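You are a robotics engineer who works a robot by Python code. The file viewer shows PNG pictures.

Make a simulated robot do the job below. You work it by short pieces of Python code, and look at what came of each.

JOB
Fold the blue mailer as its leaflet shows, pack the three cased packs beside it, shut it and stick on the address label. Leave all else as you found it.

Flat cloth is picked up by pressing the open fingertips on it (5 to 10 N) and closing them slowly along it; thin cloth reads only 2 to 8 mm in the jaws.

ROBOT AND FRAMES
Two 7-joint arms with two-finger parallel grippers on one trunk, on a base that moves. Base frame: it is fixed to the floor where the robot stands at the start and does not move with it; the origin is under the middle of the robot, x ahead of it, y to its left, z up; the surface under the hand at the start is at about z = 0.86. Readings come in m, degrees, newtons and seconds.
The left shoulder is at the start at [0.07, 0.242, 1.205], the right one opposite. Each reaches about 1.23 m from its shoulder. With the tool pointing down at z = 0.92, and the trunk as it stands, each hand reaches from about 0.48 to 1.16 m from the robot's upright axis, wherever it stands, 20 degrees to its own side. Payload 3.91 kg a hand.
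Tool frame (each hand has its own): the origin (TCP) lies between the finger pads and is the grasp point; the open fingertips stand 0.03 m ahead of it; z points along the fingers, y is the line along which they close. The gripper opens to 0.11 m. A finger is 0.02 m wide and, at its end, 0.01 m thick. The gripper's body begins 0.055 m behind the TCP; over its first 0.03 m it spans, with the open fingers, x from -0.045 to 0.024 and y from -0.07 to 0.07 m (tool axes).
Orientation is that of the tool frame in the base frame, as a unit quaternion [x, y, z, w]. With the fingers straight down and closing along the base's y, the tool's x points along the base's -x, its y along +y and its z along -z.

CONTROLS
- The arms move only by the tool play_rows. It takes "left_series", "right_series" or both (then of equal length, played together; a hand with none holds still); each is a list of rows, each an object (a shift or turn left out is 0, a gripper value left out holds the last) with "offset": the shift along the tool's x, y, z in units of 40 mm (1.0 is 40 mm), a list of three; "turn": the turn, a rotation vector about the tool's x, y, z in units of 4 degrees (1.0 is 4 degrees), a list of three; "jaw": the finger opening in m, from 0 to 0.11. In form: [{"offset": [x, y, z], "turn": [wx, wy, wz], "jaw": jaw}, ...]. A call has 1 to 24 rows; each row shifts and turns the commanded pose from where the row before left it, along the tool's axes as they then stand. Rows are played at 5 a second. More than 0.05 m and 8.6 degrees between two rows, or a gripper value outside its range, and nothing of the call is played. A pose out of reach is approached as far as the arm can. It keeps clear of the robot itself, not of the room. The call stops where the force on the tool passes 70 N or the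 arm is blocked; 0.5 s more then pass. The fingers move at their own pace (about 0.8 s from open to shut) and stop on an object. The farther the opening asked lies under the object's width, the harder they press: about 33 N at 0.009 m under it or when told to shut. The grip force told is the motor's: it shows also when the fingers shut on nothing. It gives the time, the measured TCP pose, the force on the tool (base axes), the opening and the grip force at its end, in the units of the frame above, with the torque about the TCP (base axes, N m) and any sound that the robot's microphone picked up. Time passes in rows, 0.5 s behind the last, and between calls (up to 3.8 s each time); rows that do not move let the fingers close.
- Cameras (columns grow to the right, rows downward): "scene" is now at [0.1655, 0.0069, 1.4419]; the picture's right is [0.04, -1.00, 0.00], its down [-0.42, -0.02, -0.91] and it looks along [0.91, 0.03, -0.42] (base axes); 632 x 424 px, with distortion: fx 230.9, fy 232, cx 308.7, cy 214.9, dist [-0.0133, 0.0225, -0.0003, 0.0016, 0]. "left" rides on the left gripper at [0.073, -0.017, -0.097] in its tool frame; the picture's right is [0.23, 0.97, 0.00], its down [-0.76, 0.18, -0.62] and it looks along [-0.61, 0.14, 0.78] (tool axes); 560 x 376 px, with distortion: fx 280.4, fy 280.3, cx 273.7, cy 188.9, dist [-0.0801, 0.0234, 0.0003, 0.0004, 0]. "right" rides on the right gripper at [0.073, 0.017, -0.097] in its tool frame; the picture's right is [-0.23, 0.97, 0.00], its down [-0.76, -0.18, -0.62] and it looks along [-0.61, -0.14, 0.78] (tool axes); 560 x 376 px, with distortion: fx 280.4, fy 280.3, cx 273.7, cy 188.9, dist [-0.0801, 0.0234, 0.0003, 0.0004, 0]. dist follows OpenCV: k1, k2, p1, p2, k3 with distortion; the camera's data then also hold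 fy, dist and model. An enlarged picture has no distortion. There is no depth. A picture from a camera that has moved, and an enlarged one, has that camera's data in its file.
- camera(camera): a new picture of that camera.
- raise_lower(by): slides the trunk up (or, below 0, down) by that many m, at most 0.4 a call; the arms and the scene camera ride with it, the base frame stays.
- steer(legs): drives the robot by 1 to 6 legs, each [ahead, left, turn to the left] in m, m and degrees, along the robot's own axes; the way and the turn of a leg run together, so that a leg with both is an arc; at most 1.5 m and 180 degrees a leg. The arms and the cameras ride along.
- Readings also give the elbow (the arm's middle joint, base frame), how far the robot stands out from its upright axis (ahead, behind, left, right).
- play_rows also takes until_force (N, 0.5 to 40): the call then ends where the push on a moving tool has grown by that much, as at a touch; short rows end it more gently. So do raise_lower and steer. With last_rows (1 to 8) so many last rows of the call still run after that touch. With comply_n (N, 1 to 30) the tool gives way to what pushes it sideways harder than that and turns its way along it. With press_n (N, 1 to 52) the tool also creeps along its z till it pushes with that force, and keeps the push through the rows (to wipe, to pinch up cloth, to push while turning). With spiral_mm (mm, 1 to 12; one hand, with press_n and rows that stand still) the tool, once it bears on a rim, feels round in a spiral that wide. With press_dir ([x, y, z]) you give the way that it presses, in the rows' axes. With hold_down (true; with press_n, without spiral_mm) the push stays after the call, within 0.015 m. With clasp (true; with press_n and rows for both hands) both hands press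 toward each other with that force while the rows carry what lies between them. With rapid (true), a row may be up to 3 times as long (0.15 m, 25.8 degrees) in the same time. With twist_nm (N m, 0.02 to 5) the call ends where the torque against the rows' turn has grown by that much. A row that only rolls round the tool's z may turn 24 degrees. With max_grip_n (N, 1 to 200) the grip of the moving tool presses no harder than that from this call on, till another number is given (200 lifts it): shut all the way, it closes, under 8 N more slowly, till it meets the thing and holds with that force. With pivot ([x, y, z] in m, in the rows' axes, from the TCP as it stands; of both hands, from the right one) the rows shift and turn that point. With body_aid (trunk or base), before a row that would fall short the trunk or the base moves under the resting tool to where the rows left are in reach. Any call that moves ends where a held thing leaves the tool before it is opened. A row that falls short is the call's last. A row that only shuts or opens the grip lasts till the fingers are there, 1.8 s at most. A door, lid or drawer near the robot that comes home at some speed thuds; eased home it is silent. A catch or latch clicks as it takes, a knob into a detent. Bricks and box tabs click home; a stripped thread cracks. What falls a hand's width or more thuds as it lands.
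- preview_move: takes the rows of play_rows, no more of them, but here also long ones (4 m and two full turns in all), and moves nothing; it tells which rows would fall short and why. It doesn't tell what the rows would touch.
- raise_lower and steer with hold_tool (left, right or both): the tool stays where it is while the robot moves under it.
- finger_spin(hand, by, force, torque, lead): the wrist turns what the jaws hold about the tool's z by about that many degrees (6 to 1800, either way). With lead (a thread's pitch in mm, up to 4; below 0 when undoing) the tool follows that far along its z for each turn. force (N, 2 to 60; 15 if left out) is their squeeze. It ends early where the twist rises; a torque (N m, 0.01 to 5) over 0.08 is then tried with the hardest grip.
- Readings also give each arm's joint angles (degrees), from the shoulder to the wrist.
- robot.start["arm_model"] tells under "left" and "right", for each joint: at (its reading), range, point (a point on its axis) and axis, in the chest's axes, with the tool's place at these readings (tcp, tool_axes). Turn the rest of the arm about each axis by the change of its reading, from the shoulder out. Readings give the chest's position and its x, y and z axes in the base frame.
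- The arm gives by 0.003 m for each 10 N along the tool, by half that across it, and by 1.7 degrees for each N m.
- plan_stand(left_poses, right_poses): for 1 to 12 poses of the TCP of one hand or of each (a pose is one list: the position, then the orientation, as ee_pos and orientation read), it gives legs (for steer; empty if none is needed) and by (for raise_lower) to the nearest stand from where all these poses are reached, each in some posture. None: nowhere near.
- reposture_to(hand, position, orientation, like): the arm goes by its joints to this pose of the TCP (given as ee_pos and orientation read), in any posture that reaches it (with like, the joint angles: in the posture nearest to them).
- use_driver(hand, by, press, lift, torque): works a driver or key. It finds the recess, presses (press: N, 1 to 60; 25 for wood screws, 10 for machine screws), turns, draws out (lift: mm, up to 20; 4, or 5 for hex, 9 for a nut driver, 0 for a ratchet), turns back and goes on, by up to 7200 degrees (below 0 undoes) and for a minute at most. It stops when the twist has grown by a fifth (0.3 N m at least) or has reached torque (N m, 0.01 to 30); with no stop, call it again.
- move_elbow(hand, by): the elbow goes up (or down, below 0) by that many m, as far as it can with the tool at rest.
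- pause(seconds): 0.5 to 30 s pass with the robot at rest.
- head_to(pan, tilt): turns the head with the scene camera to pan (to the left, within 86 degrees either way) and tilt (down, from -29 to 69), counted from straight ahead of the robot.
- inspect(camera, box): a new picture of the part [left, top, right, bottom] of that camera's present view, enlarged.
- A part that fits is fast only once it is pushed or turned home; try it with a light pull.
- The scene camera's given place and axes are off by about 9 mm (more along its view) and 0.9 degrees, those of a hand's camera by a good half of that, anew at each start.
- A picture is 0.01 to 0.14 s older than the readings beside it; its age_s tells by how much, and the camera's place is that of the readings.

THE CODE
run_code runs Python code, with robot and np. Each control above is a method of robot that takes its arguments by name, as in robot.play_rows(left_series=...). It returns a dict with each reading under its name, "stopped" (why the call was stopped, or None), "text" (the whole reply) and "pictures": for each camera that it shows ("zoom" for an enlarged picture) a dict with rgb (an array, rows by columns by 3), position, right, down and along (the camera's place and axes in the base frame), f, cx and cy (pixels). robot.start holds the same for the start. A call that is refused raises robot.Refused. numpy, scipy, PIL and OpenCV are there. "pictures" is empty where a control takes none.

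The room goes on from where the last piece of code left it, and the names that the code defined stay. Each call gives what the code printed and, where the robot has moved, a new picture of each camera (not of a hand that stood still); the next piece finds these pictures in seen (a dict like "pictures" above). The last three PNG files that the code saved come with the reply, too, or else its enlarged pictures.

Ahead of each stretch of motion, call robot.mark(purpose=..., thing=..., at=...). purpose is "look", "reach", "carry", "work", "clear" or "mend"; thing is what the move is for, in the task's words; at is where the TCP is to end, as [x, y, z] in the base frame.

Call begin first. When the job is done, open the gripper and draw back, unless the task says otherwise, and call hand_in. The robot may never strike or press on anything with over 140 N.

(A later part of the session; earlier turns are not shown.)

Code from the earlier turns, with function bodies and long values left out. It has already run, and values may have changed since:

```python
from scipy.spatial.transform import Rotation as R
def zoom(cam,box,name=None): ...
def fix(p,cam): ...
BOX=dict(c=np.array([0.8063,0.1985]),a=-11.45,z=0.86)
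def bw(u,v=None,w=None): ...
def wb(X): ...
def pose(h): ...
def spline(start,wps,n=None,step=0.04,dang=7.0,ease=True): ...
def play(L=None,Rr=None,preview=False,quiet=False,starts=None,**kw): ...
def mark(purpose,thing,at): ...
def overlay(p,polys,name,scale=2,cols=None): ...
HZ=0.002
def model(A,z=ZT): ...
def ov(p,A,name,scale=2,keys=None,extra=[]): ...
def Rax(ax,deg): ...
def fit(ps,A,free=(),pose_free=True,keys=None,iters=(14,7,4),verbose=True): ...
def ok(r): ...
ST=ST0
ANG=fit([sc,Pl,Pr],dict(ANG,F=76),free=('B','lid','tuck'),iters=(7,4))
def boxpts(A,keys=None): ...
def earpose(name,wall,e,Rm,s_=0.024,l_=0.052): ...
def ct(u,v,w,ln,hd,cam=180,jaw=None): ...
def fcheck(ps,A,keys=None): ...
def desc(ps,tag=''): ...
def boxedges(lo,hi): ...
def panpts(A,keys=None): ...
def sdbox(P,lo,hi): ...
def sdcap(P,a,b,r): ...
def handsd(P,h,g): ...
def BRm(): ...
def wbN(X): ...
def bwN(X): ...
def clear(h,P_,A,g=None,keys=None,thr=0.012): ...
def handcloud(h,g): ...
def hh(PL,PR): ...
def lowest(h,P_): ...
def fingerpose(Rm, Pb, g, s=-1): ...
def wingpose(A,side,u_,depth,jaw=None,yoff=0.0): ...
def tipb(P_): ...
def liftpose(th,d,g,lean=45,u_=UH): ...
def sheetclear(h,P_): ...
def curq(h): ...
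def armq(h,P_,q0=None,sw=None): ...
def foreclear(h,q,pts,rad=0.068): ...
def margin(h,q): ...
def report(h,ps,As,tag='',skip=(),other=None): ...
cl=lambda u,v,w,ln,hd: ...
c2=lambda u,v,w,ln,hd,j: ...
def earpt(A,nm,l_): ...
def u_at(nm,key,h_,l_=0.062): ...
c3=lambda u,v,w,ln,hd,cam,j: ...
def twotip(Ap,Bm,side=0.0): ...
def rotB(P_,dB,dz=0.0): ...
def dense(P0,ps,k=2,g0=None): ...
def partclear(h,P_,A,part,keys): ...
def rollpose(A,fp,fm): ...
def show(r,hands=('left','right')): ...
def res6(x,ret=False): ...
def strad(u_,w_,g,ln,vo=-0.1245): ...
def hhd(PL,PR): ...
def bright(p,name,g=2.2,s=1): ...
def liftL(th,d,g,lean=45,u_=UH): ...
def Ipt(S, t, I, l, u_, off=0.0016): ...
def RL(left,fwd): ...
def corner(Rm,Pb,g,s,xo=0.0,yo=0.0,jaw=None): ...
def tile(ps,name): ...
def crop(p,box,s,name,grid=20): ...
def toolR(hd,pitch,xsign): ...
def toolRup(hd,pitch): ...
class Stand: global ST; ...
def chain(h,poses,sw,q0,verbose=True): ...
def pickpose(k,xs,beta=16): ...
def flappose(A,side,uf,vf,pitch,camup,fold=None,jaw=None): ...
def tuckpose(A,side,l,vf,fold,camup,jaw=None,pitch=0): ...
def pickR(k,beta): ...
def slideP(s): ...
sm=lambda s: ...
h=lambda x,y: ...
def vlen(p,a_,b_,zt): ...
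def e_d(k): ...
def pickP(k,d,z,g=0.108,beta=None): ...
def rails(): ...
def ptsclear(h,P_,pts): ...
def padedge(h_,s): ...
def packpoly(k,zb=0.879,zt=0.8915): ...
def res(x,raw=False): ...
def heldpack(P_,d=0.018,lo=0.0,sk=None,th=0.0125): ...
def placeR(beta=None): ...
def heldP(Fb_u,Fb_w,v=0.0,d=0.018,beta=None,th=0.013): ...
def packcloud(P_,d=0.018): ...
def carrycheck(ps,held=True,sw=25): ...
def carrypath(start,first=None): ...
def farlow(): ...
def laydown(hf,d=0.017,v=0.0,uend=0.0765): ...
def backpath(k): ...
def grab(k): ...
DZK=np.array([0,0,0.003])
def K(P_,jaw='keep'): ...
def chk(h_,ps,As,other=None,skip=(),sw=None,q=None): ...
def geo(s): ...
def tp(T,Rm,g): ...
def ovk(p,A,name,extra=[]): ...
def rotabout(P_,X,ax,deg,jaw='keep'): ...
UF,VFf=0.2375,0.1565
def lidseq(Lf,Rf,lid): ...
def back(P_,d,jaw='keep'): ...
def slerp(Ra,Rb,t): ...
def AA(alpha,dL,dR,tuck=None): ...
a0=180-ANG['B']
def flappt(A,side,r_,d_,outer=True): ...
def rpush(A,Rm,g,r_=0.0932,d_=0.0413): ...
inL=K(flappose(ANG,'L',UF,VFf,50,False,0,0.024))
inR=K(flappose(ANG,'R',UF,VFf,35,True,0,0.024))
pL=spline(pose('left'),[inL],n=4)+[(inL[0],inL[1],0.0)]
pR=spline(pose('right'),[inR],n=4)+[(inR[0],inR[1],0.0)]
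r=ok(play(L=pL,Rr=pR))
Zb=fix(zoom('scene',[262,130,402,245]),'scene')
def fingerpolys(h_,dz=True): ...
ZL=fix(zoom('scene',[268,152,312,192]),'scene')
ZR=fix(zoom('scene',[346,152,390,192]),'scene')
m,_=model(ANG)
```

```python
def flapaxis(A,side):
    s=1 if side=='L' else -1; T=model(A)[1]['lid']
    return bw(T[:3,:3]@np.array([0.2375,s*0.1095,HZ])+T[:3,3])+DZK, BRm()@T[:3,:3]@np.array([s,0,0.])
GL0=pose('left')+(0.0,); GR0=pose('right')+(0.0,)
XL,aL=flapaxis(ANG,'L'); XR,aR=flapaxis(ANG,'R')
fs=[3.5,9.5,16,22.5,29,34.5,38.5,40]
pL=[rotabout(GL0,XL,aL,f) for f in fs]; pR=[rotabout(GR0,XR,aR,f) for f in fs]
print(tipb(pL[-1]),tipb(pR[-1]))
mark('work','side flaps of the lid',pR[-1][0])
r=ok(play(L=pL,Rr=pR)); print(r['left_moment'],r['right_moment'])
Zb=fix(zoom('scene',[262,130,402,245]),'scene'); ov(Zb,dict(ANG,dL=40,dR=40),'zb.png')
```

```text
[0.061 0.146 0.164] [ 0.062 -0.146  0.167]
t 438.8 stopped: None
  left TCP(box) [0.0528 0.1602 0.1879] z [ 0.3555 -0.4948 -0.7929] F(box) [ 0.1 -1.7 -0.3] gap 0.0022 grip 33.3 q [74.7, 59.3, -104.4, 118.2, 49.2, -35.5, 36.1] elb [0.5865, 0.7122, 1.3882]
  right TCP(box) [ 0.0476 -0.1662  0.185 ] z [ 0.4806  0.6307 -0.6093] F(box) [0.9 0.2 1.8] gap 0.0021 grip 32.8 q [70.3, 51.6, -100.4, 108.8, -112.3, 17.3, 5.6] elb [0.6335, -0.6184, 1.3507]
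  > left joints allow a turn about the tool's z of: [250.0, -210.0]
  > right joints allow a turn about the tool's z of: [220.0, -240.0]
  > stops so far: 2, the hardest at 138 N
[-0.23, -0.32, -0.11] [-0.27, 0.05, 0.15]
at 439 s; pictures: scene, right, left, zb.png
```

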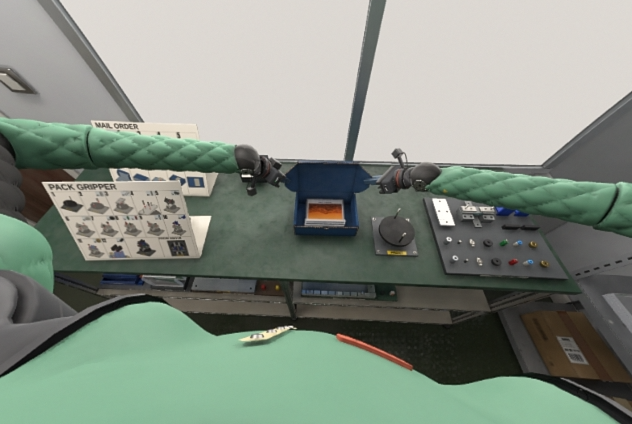

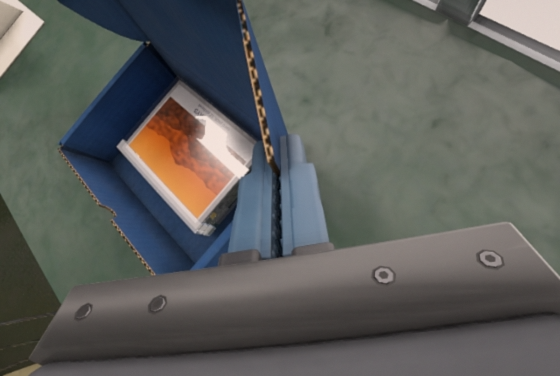

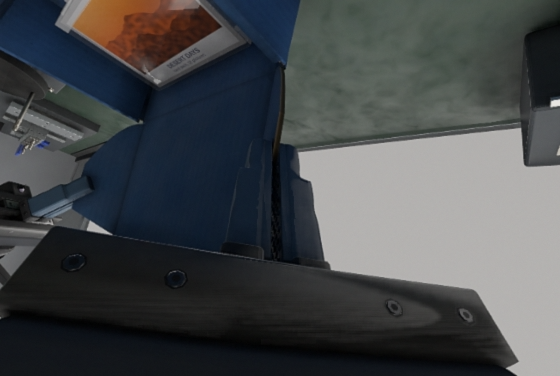

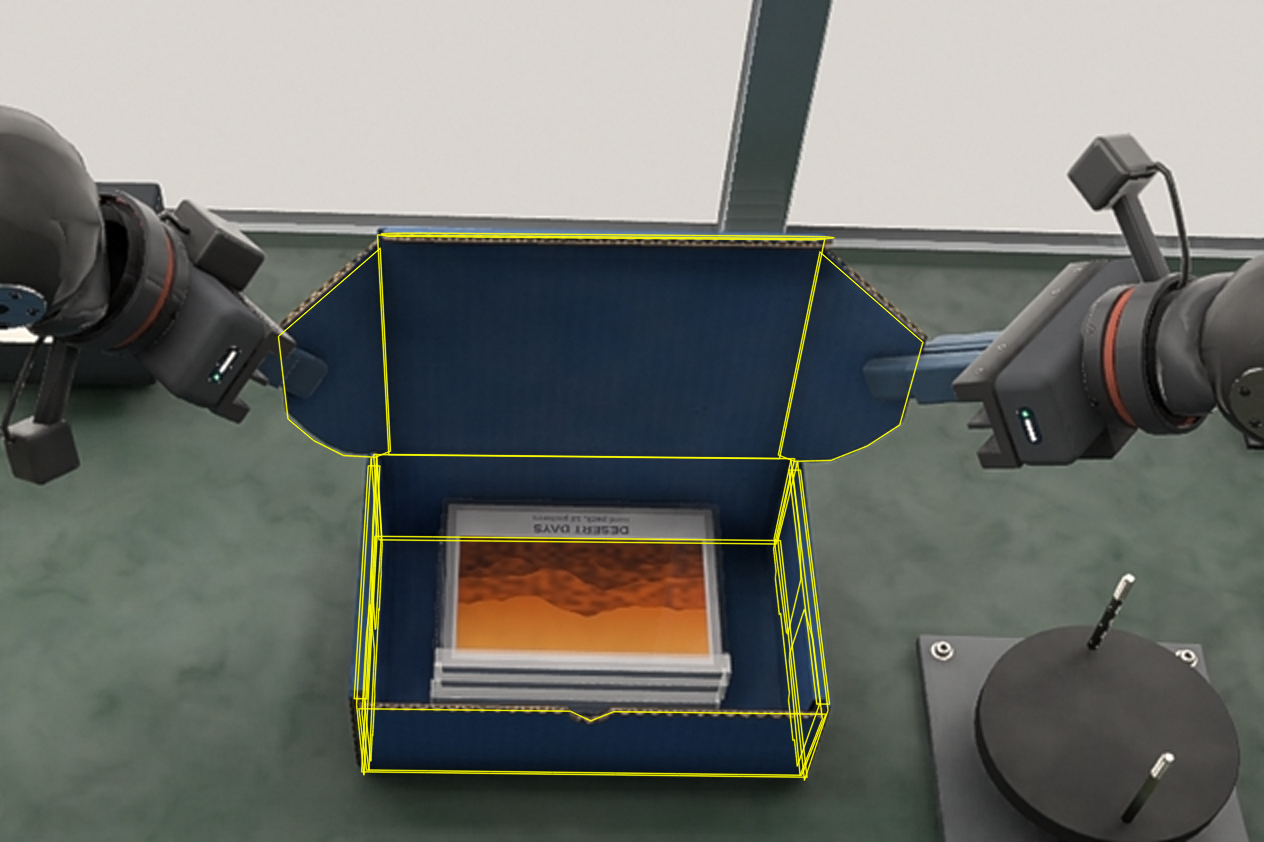

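```python
ANG.update(dL=40,dR=40)
RH=pose('right')[1]; PRh=pose('right')
off=PRh[0]-rpush(ANG,RH,0.0032)[0]; print(np.round(off*1000,1))
fl=[40,43,50,57.5,65,72.5,80,87,92.5,95]
fr=[None,42,49,57,65,73,81,88.5,94.5,97]
gs=[0.013,0.018,0.023,0.028,0.033,0.038,0.043,0.047,0.047,0.047]
pL=[rotabout(GL0,XL,aL,f) for f in fl]
pR=[(PRh[0],RH,gs[0])]+[rpush(dict(ANG,dR=f),RH,g) for f,g in zip(fr[1:],gs[1:])]
r=play(L=pL,Rr=pR,preview=True)
mark('work','side flaps of the lid',pR[-1][0])
r=ok(play(L=pL,Rr=pR)); print(r['left_moment'],r['right_moment'])
ANG.update(dL=95,dR=97)
Zb=fix(zoom('scene',[262,130,402,245]),'scene'); ov(Zb,ANG,'zb.png')
```

```text
[ 1.  -1.7  2.1]
preview 10 every row is in reach
t 442.0 stopped: None
  left TCP(box) [0.0255 0.1055 0.1904] z [ 0.5762  0.0629 -0.8149] F(box) [-0.9 -1.2  0.8] gap 0.0022 grip 33.2 q [63.4, 45.0, -92.2, 122.2, 26.7, -86.6, 96.6] elb [0.6582, 0.6197, 1.293]
  right TCP(box) [ 0.0155 -0.1139  0.1849] z [ 0.4839  0.6267 -0.6108] F(box) [-0.2 -1.1  0. ] gap 0.0472 grip 0.6 q [62.6, 49.9, -92.5, 113.9, -128.6, 24.5, 19.1] elb [0.6279, -0.6105, 1.3019]
  > left joints allow a turn about the tool's z of: [300.0, -150.0]
  > right joints allow a turn about the tool's z of: [220.0, -240.0]
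  > stops so far: 2, the hardest at 138 N
[0.3, -0.06, -0.14] [0.02, 0.03, 0.05]
at 442 s; pictures: scene, right, left, zb.png
```

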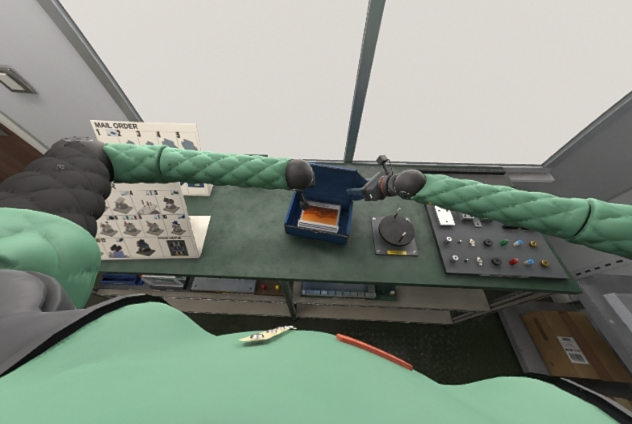

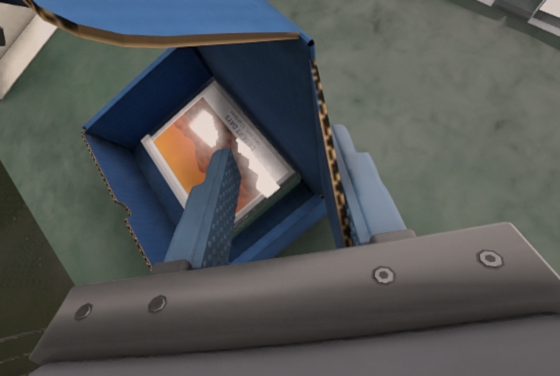

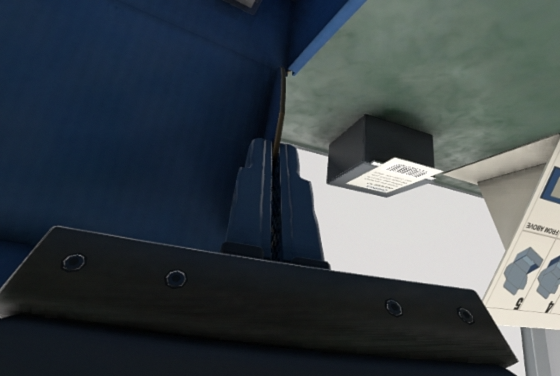

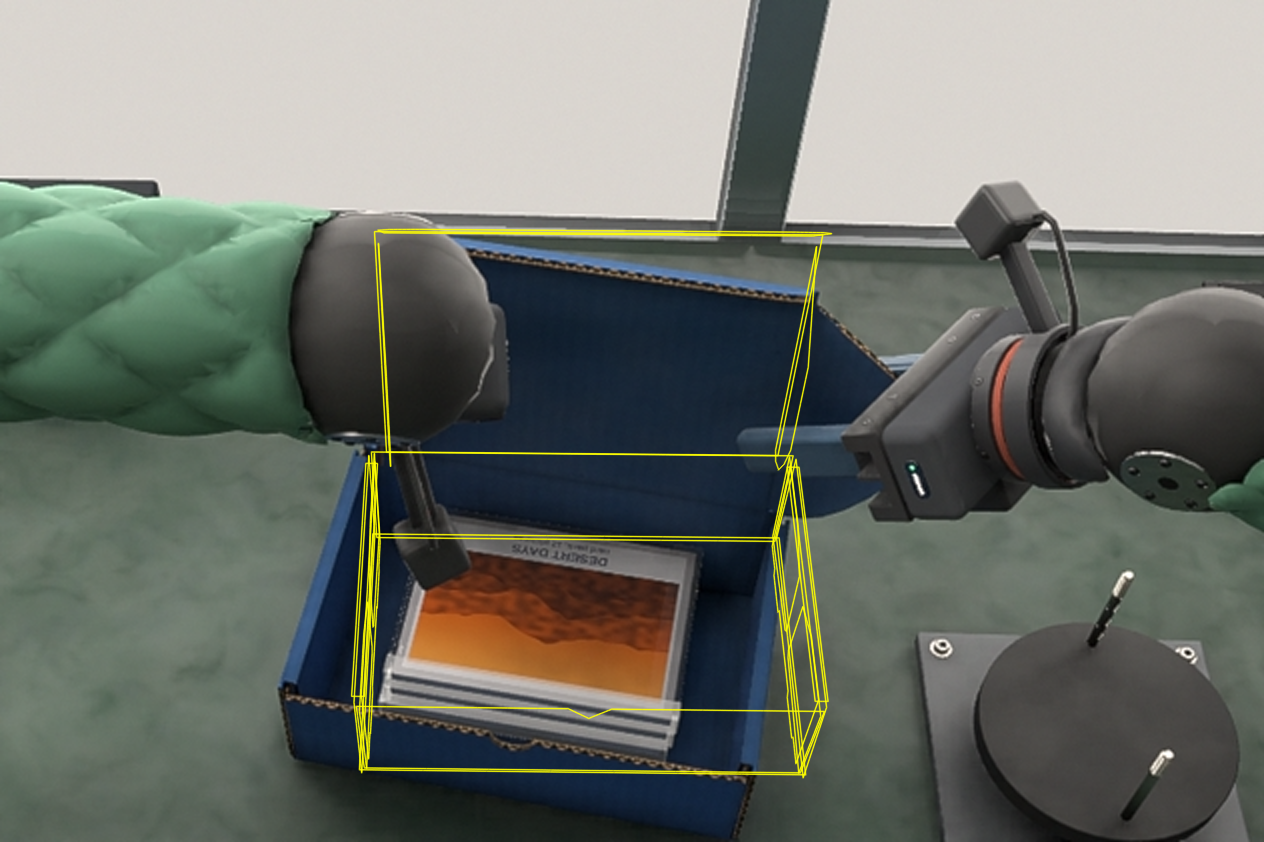

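```python
BOX1=dict(BOX); ANG1=dict(ANG)
# first guess: turn about the left crease
Xh=bw(0.091,0.1095,0)[:2]; dpsi=-10
c=Xh+Rax([0,0,1],dpsi)[:2,:2]@(BOX1['c']-Xh); BOX['c']=c; BOX['a']=BOX1['a']+dpsi
Zb=fix(zoom('scene',[262,135,402,250]),'scene')
A=fit([Zb],dict(ANG,dL=105,dR=30),free=('B','dR'),keys=['dR','SR','SL','F'])
A=fit([Zb],A,free=('B','dR'),keys=['dR','SR','SL','F'])
ov(Zb,A,'zb.png')
Rc=fix(robot.camera(camera='right')['pictures']['right'],'right'); ovk(Rc,A,'r0.png')
Lc=fix(robot.camera(camera='left')['pictures']['left'],'left'); ovk(Lc,A,'l0.png')
```

```text
fit n [134] med mm 1.36 {'c': array([0.8657, 0.083 ]), 'a': np.float64(-1.9659650293795283), 'z': 0.86} {'B': 84.3, 'dR': 33.7}
fit n [134] med mm 1.36 {'c': array([0.8657, 0.083 ]), 'a': np.float64(-1.9649165937532902), 'z': 0.86} {'B': 84.3, 'dR': 33.6}
at 442 s; pictures: zb.png, r0.png, l0.png
```

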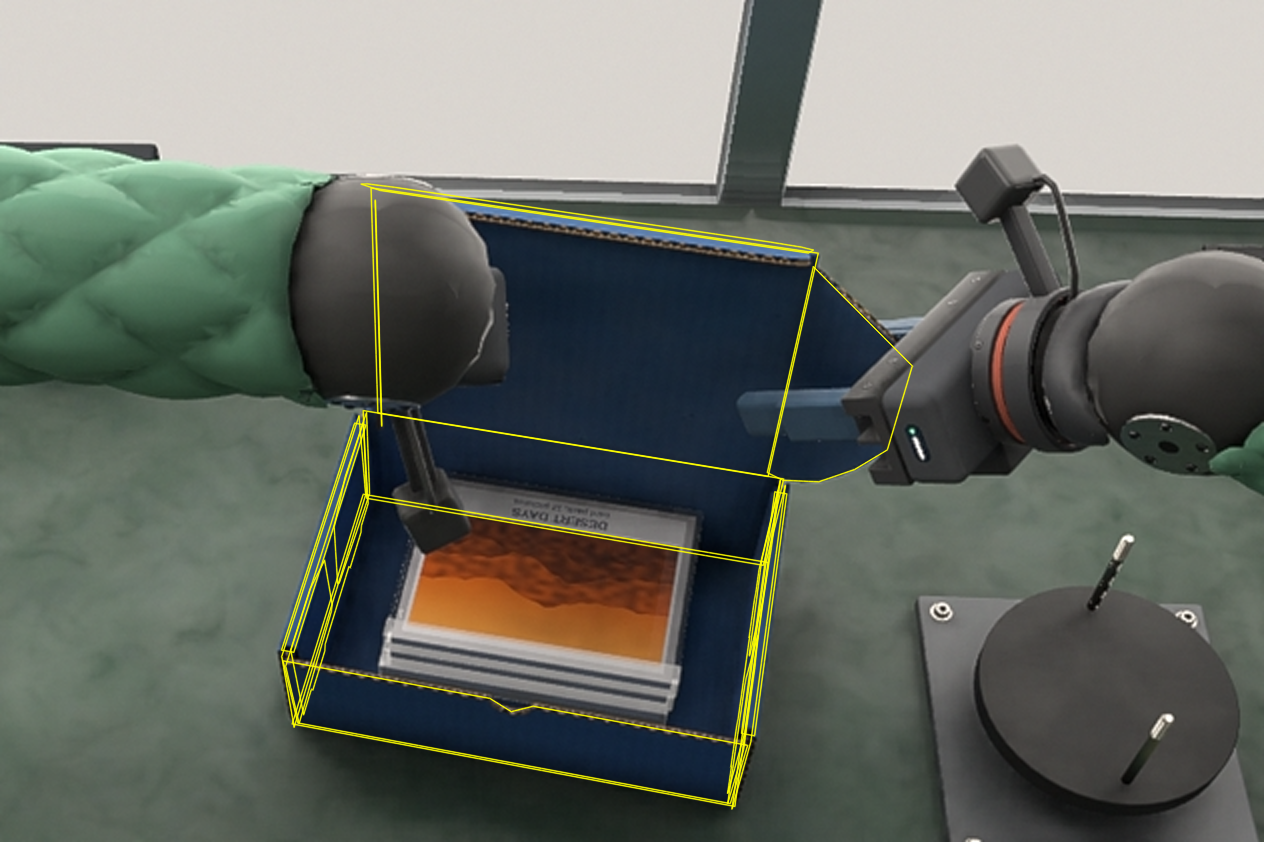

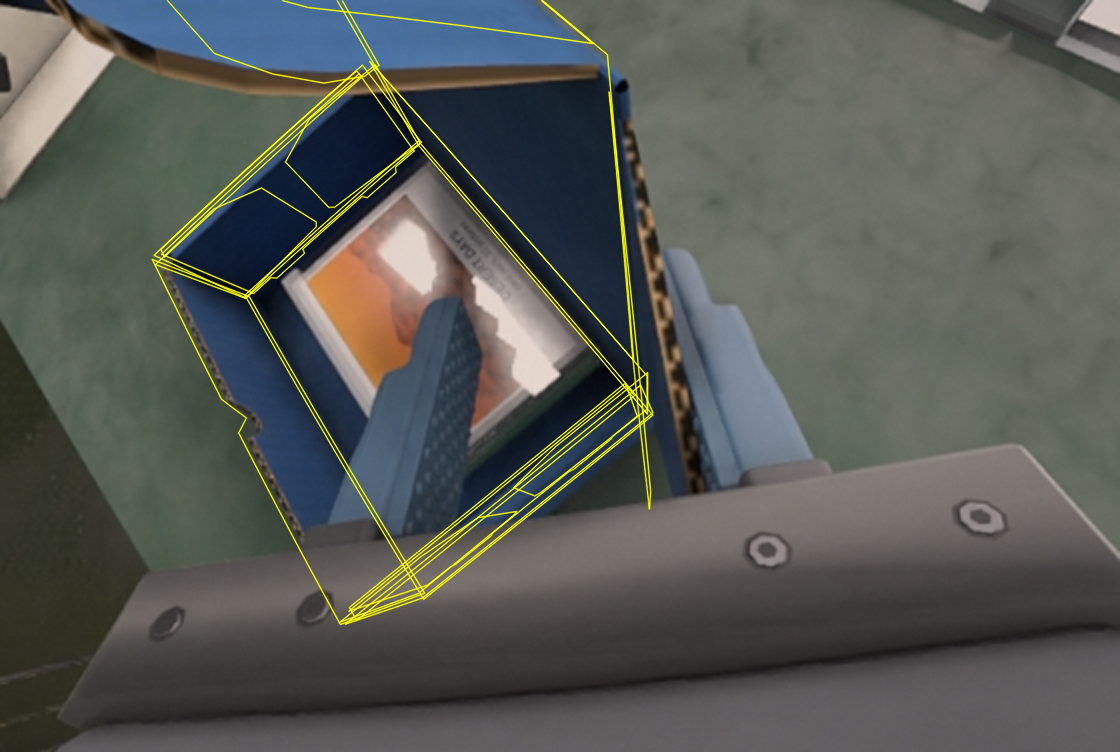

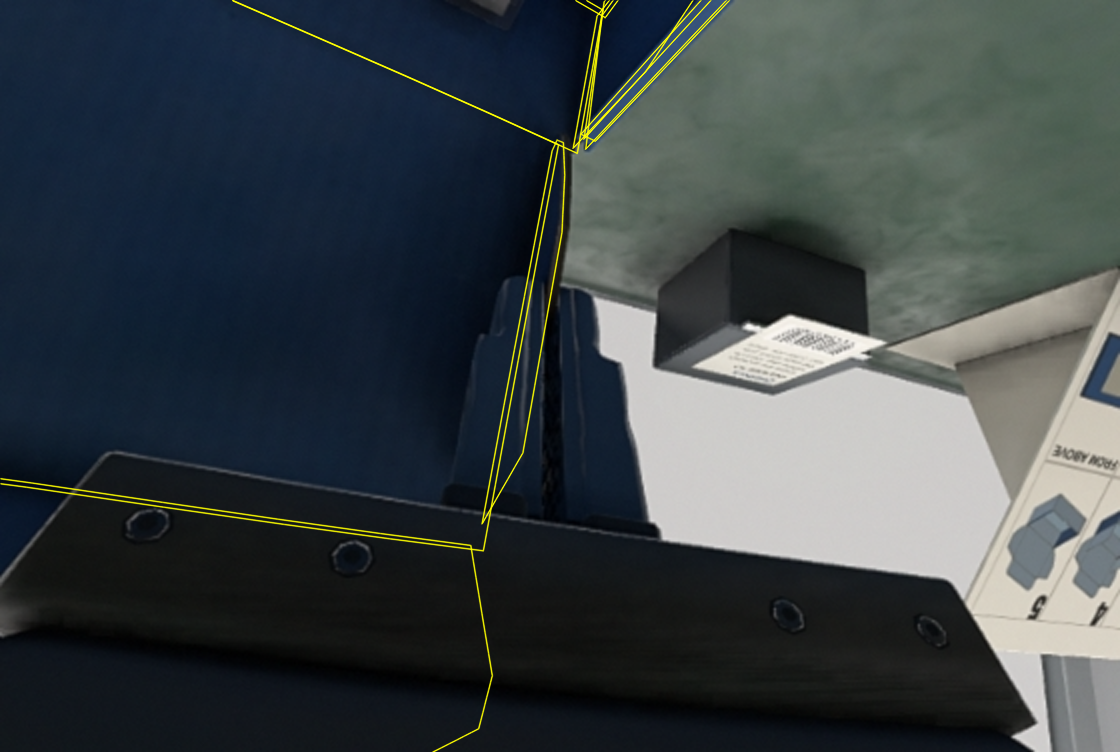

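```python
BOX2=dict(BOX); print(BOX1,BOX2)
BOX.update(BOX1); ANG.update(ANG1)
for pit in (35,45,55):
    print('pitch',pit)
    fs_=(36,50,60,70,80,90,97)
    ps=[K(flappose(ANG,'R',UF,VFf,pit,True,f,0.0032)) for f in fs_]
    q=chk('right',ps,[dict(ANG,dR=f) for f in fs_],other=pose('left')+(0.003,),skip=('dR',))
BOX.update(BOX2)
```

```text
{'c': array([0.8886, 0.063 ]), 'a': np.float64(9.205628956045288), 'z': 0.86} {'c': array([0.8657, 0.083 ]), 'a': np.float64(-1.9649165937532902), 'z': 0.86}
pitch 35
0 [ 0.064 -0.148  0.161] {} {} low 152 fore 118 m 38 [106, -99, 24, -14] 201 
1 [ 0.056 -0.14   0.162] {} {} low 153 fore 119 m 24 [112, -140, 27, 33] 174 
2 [ 0.051 -0.133  0.162] {} {} low 154 fore 119 m 7 [115, -157, 36, 56] 154 
3 [ 0.047 -0.126  0.163] {} {} low 154 fore 119 m 0 [117, -164, 48, 65] 133 
4 [ 0.045 -0.118  0.163] {} {} low 154 fore 112 m 0 [118, -164, 59, 73] 114 ERR
5 [ 0.045 -0.11   0.163] {} {} low 155 fore 105 m 0 [118, -164, 68, 101] 90 ERR
6 [ 0.045 -0.104  0.163] {} {} low 155 fore 105 m 0 [117, -164, 75, 109] 70 
pitch 45
0 [ 0.064 -0.148  0.161] {} {} low 154 fore 115 m 38 [106, -103, 35, -7] 192 
1 [ 0.056 -0.14   0.162] {} {} low 154 fore 115 m 33 [111, -128, 37, 26] 167 
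2 [ 0.051 -0.133  0.162] {} {} low 155 fore 111 m 23 [114, -141, 43, 46] 148 
3 [ 0.047 -0.126  0.163] {} {} low 155 fore 105 m 14 [116, -150, 51, 62] 130 
4 [ 0.045 -0.118  0.163] {} {} low 156 fore 100 m 9 [117, -155, 60, 74] 113 
5 [ 0.045 -0.11   0.163] {} {} low 156 fore 94 m 7 [117, -157, 70, 85] 90 
6 [ 0.045 -0.104  0.163] {} {} low 156 fore 91 m 7 [116, -157, 76, 92] 65 
pitch 55
0 [ 0.064 -0.148  0.161] {} {} low 155 fore 110 m 39 [105, -104, 46, -4] 182 
1 [ 0.056 -0.14   0.162] {} {} low 156 fore 100 m 34 [110, -120, 47, 22] 159 
2 [ 0.051 -0.133  0.162] {} {} low 156 fore 94 m 32 [112, -129, 51, 39] 142 
3 [ 0.047 -0.126  0.163] {} {} low 157 fore 88 m 28 [114, -136, 57, 54] 126 
4 [ 0.045 -0.118  0.163] {} {} low 157 fore 83 m 23 [115, -141, 64, 67] 111 
5 [ 0.045 -0.11   0.163] {} {} low 157 fore 77 m 21 [115, -143, 71, 79] 90 
6 [ 0.045 -0.104  0.163] {} {} low 157 fore 74 m 21 [114, -143, 75, 86] 69
at 442 s; pictures: none, as the robot has not moved
```

```python
BOX.update(BOX1); ANG.update(ANG1); ANG['tuck']=52
def rori(yaw,pit): return flappose(AA(a0,95,yaw),'R',UF,VFf,pit,True,yaw,0)[1]
for yaw,pit in ((45,45),(40,45),(35,45),(40,40),(50,45)):
    print(yaw,pit)
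    As=[AA(a,95,97) for a in (70,48)]
    ps=[rpush(A,rori(yaw,pit),0.055,r_=0.092,d_=0.040) for A in As]
    q=chk('right',ps,As)
BOX.update(BOX2)
```

```text
45 45
0 [-0.009 -0.092  0.142] {'f+/dR': 0.8} {} low 133 fore 82 m 27 [117, -135, 37, 30]  
1 [-0.031 -0.092  0.111] {'f-/tuck': 7.6, 'body/tuck': 4.3, 'f+/dR': 0.8} {} low 102 fore 80 m 24 [117, -140, 36, 32]  
40 45
0 [-0.01  -0.094  0.142] {'f+/dR': 0.8} {} low 133 fore 85 m 28 [116, -127, 35, 19]  
1 [-0.032 -0.094  0.111] {'f-/tuck': 11.4, 'body/tuck': 8.0, 'f+/dR': 0.8} {} low 102 fore 84 m 28 [116, -132, 34, 21]  
35 45
0 [-0.011 -0.096  0.142] {'f+/dR': 0.8} {} low 133 fore 88 m 29 [115, -118, 34, 7]  
1 [-0.033 -0.096  0.111] {'f+/dR': 0.8} {} low 102 fore 88 m 29 [115, -123, 32, 9]  
40 40
0 [-0.009 -0.093  0.142] {'f+/dR': 0.8} {} low 132 fore 91 m 28 [116, -131, 30, 21]  
1 [-0.032 -0.093  0.111] {'body/tuck': 11.3, 'f+/dR': 0.8} {} low 101 fore 87 m 28 [116, -136, 28, 23]  
50 45
0 [-0.007 -0.09   0.142] {'f+/dR': 0.8} {} low 133 fore 79 m 22 [118, -142, 40, 40]  
1 [-0.03  -0.09   0.111] {'f-/tuck': 4.1, 'body/tuck': 0.7, 'f+/dR': 0.7} {} low 102 fore 75 m 17 [118, -147, 39, 42]
at 442 s; pictures: none, as the robot has not moved
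```

```python
BOX.update(BOX1); ANG.update(ANG1); ANG['tuck']=52
def yawed(P_,dl): return rotabout(P_,XL,aL,-dl)
def lidpolys(dl,fR,dz=True,tuck=52):
    m,_=model(dict(ANG,dR=fR,tuck=tuck)); Q=R.from_rotvec(aL*np.radians(-dl)).as_matrix()
    return [((bw(m[k])+DZK-XL)@Q.T+XL)-(0 if dz else DZK) for k in ('lid','dR','tuck')]
print(np.round(wb(lidpolys(11.2,29)[1][0]),4))
overlay(Rc,lidpolys(11.2,29),'r0.png')
overlay(Zb,lidpolys(11.2,29,False),'zb.png')
# distance of the outer pad from the flap's mid plane, at tip and 4 cm back
p,Rm=pose('right')
for dl in (10,11.2,12):
    P=lidpolys(dl,40-dl)[1]; n=np.cross(P[4]-P[0],P[6]-P[0]); n/=np.linalg.norm(n); n*=np.sign(n@Rm[:,1])
    print(dl,[round(float((p+Rm@np.array([0,0.0236,z])-P[0])@n*1000),1) for z in (0.03,-0.01)])
```

```text
[ 0.0418 -0.1044  0.0834]
10 [-0.1, -0.2]
11.2 [3.9, 3.8]
12 [6.5, 6.5]
at 442 s; pictures: r0.png, zb.png
```

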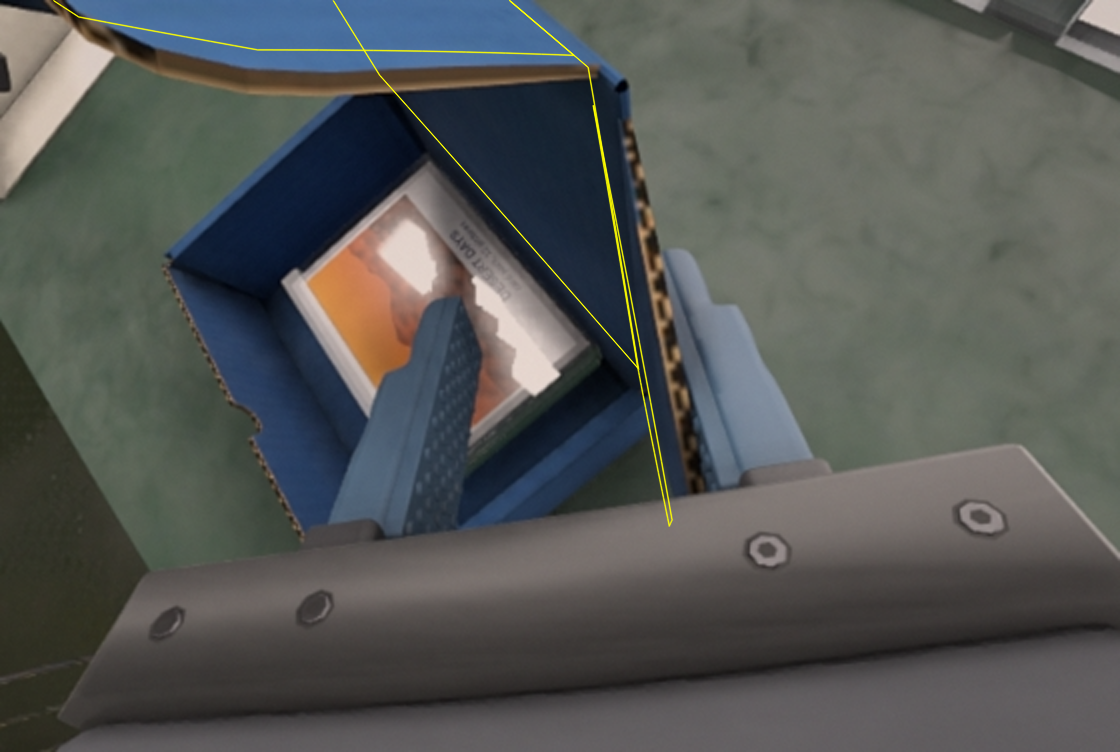

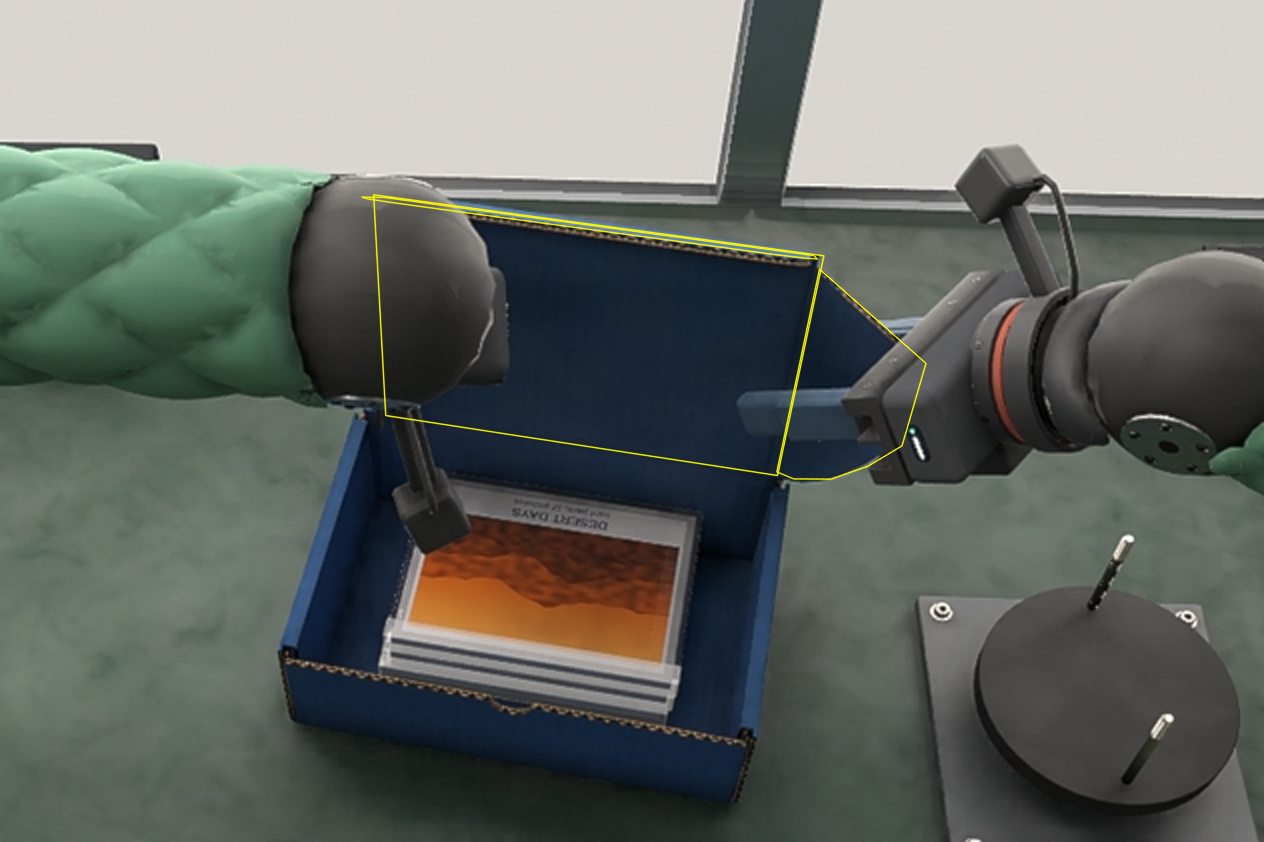

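```python
BOX.update(BOX2); A2=dict(ANG,B=85.4,dL=105,dR=26,tuck=53)
tgt=K(flappose(A2,'R',UF,VFf,45,True,26,0.02))
print(tipb(pose('right')),tipb(tgt),np.degrees(R.from_matrix(pose('right')[1].T@tgt[1]).magnitude()))
ps=spline(pose('right'),[tgt],n=4); ps=[(p_[0],p_[1],g) for p_,g in zip(ps,(0.047,0.038,0.028,0.018))]+[(tgt[0],tgt[1],0.0)]
q=chk('right',ps,[A2]*5,other=pose('left')+(0.003,))
mark('mend','right side flap of the lid',tgt[0])
r=ok(play(Rr=ps)); print(r['left_moment'],r['right_moment'])
Zb=fix(zoom('scene',[262,135,402,250]),'scene')
A=fit([Zb],A2,free=('B','dR'),keys=['dR','SR','SL','F'])
m,_=model(A); overlay(Zb,[bw(v) for v in m.values()]+fingerpolys('right'),'zb.png')
Rc=fix(robot.camera(camera='right')['pictures']['right'],'right'); ovk(Rc,A2,'r0.png')
```

```text
[ 0.071 -0.107  0.167] [ 0.072 -0.152  0.164] 10.015720138034888
0 [ 0.072 -0.116  0.163] {'f+/lid': 10.6, 'f+/dR': 3.1} {} low 153 fore 94 m 31 [113, -123, 26, 14] 133 
1 [ 0.072 -0.132  0.162] {'f+/dR': 7.4} {} low 152 fore 104 m 32 [112, -116, 30, 7] 151 
2 [ 0.072 -0.145  0.161] {'f+/dR': 9.1} {} low 152 fore 111 m 32 [112, -112, 33, 2] 167 
3 [ 0.072 -0.152  0.161] {'f+/dR': 7.3, 'f-/dR': 7.5} {} low 152 fore 115 m 32 [112, -110, 34, 0] 176 
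4 [ 0.072 -0.152  0.161] {'f+/dR': -1.7, 'f-/dR': -1.5} {} low 153 fore 115 m 32 [112, -110, 34, 0] 181 
t 443.8 stopped: None
  left TCP(box) [0.0279 0.0889 0.1904] z [ 0.5543  0.1767 -0.8134] F(box) [-0.1 -1.5  1.4] gap 0.0022 grip 32.8 q [63.3, 44.9, -92.2, 122.1, 26.6, -86.8, 96.8] elb [0.6582, 0.6197, 1.293]
  right TCP(box) [ 0.0643 -0.1699  0.1852] z [ 0.2483  0.6405 -0.7267] F(box) [0.5 0.5 0.7] gap 0.0022 grip 32.7 q [73.5, 51.6, -102.7, 112.9, -110.0, 27.5, 5.1] elb [0.6428, -0.6212, 1.363]
  > right joints allow a turn about the tool's z of: [180.0, -250.0]
  > stops so far: 2, the hardest at 138 N
[0.28, 0.02, -0.14] [-0.07, -0.09, 0.1]
fit n [139] med mm 1.25 {'c': array([0.8646, 0.0837]), 'a': np.float64(-2.504441429469252), 'z': 0.86} {'B': 84.6, 'dR': 27.7}
at 444 s; pictures: scene, right, zb.png, r0.png
```

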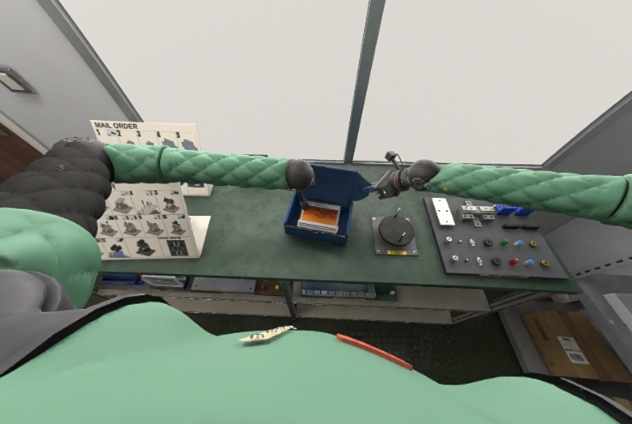

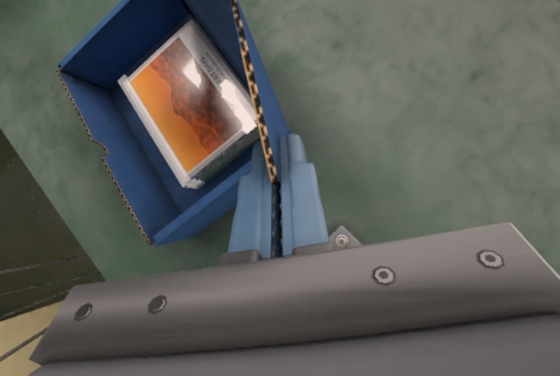

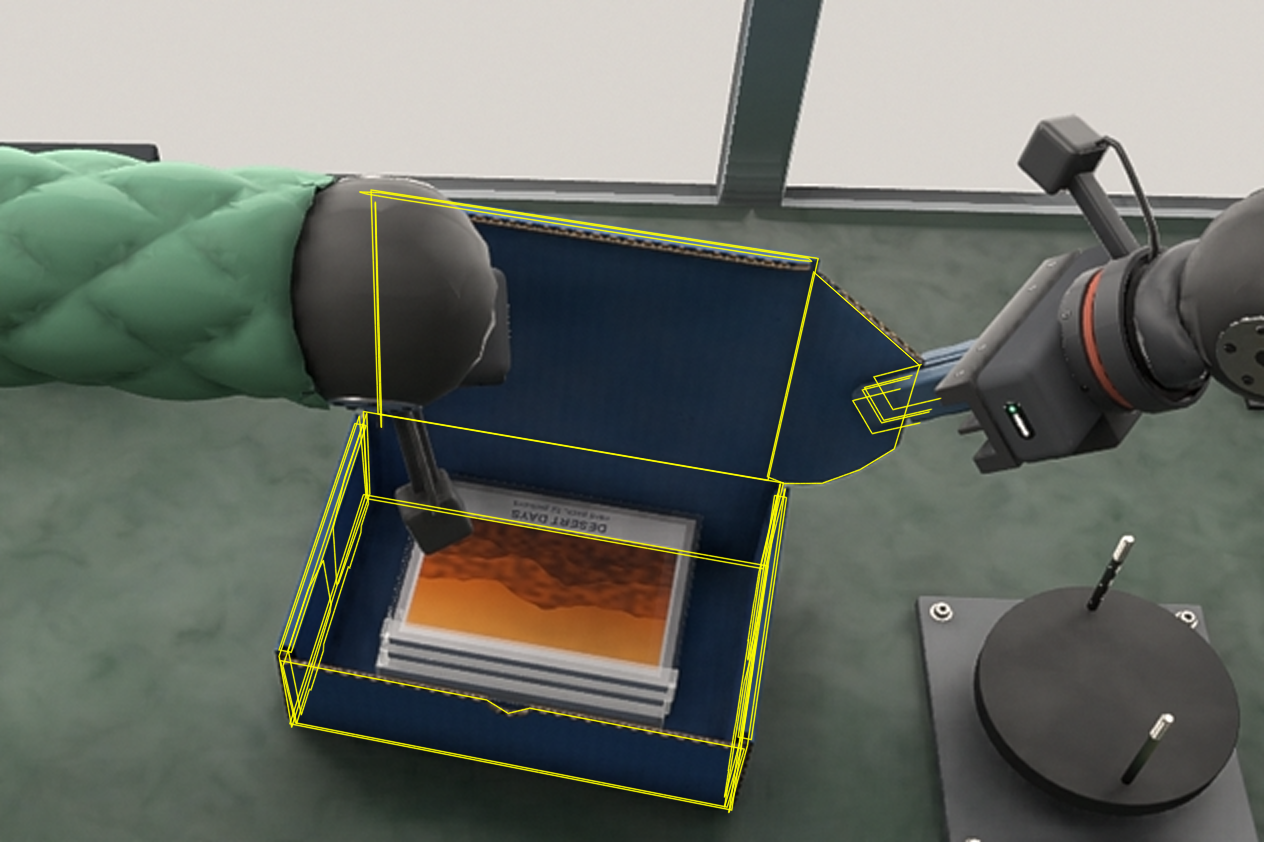

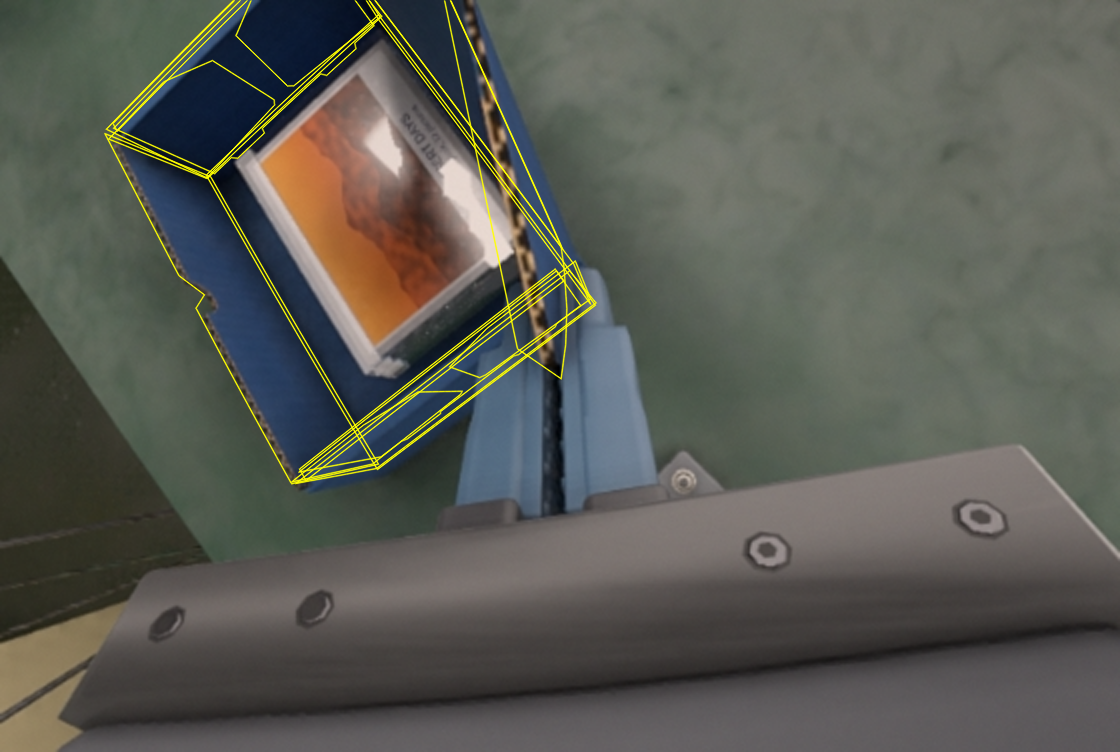

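```python
BOX3=dict(BOX); BOX.update(BOX2)
XR2,_=flapaxis(A2,'R'); GR2=pose('right')+(0.0,)
ss=np.array([0.07,0.2,0.34,0.48,0.62,0.76,0.88,0.96,1.0])
dls=9.6*np.clip(ss/0.8,0,1)
pR=[rotabout(rotabout(GR2,XR2,-aL,62*s),XL,aL,d) for s,d in zip(ss,dls)]
BOX.update(BOX1); print([tipb(p_).tolist() for p_ in pR[::2]])
r=play(Rr=pR,preview=True)
mark('work','right side flap of the lid',pR[-1][0])
r=ok(play(Rr=pR)); print(r['left_moment'],r['right_moment'])
Zb=fix(zoom('scene',[262,135,402,250]),'scene')
BOX['a']=7.1; BOX['c']=np.array([0.884,0.069])
ANG.update(dL=97,dR=88)
A=fit([Zb],ANG,free=(),keys=['SR','SL','F'])
ov(Zb,ANG,'zb.png')
Rc=fix(robot.camera(camera='right')['pictures']['right'],'right'); ovk(Rc,ANG,'r0.png')
Lc=fix(robot.camera(camera='left')['pictures']['left'],'left'); ovk(Lc,ANG,'l0.png')
```

```text
[[0.023, -0.137, 0.163], [0.027, -0.131, 0.163], [0.035, -0.122, 0.162], [0.04, -0.112, 0.162], [0.04, -0.106, 0.162]]
preview 9 every row is in reach
t 445.9 stopped: None
  left TCP(box) [0.0253 0.1058 0.1898] z [ 0.5826  0.0663 -0.8101] F(box) [ 0.9  1.1 -0.9] gap 0.0022 grip 33.0 q [63.1, 44.9, -92.2, 122.0, 26.0, -86.6, 97.3] elb [0.6556, 0.6197, 1.2879]
  right TCP(box) [ 0.0186 -0.1077  0.1894] z [ 0.6629  0.0099 -0.7487] F(box) [-1.6 -2.2  8.9] gap 0.0019 grip 32.9 q [55.1, 40.3, -83.7, 118.9, -161.3, 73.9, 74.9] elb [0.6541, -0.5438, 1.2298]
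  > right joints allow a turn about the tool's z of: [110.0, -300.0]
  > stops so far: 2, the hardest at 138 N
[0.2, -0.4, -0.01] [-0.29, 0.14, -0.07]
fit n [122] med mm 1.57 {'c': array([0.8827, 0.0721]), 'a': np.float64(6.601347669531549), 'z': 0.86} {}
at 446 s; pictures: scene, right, zb.png, r0.png, l0.png
```

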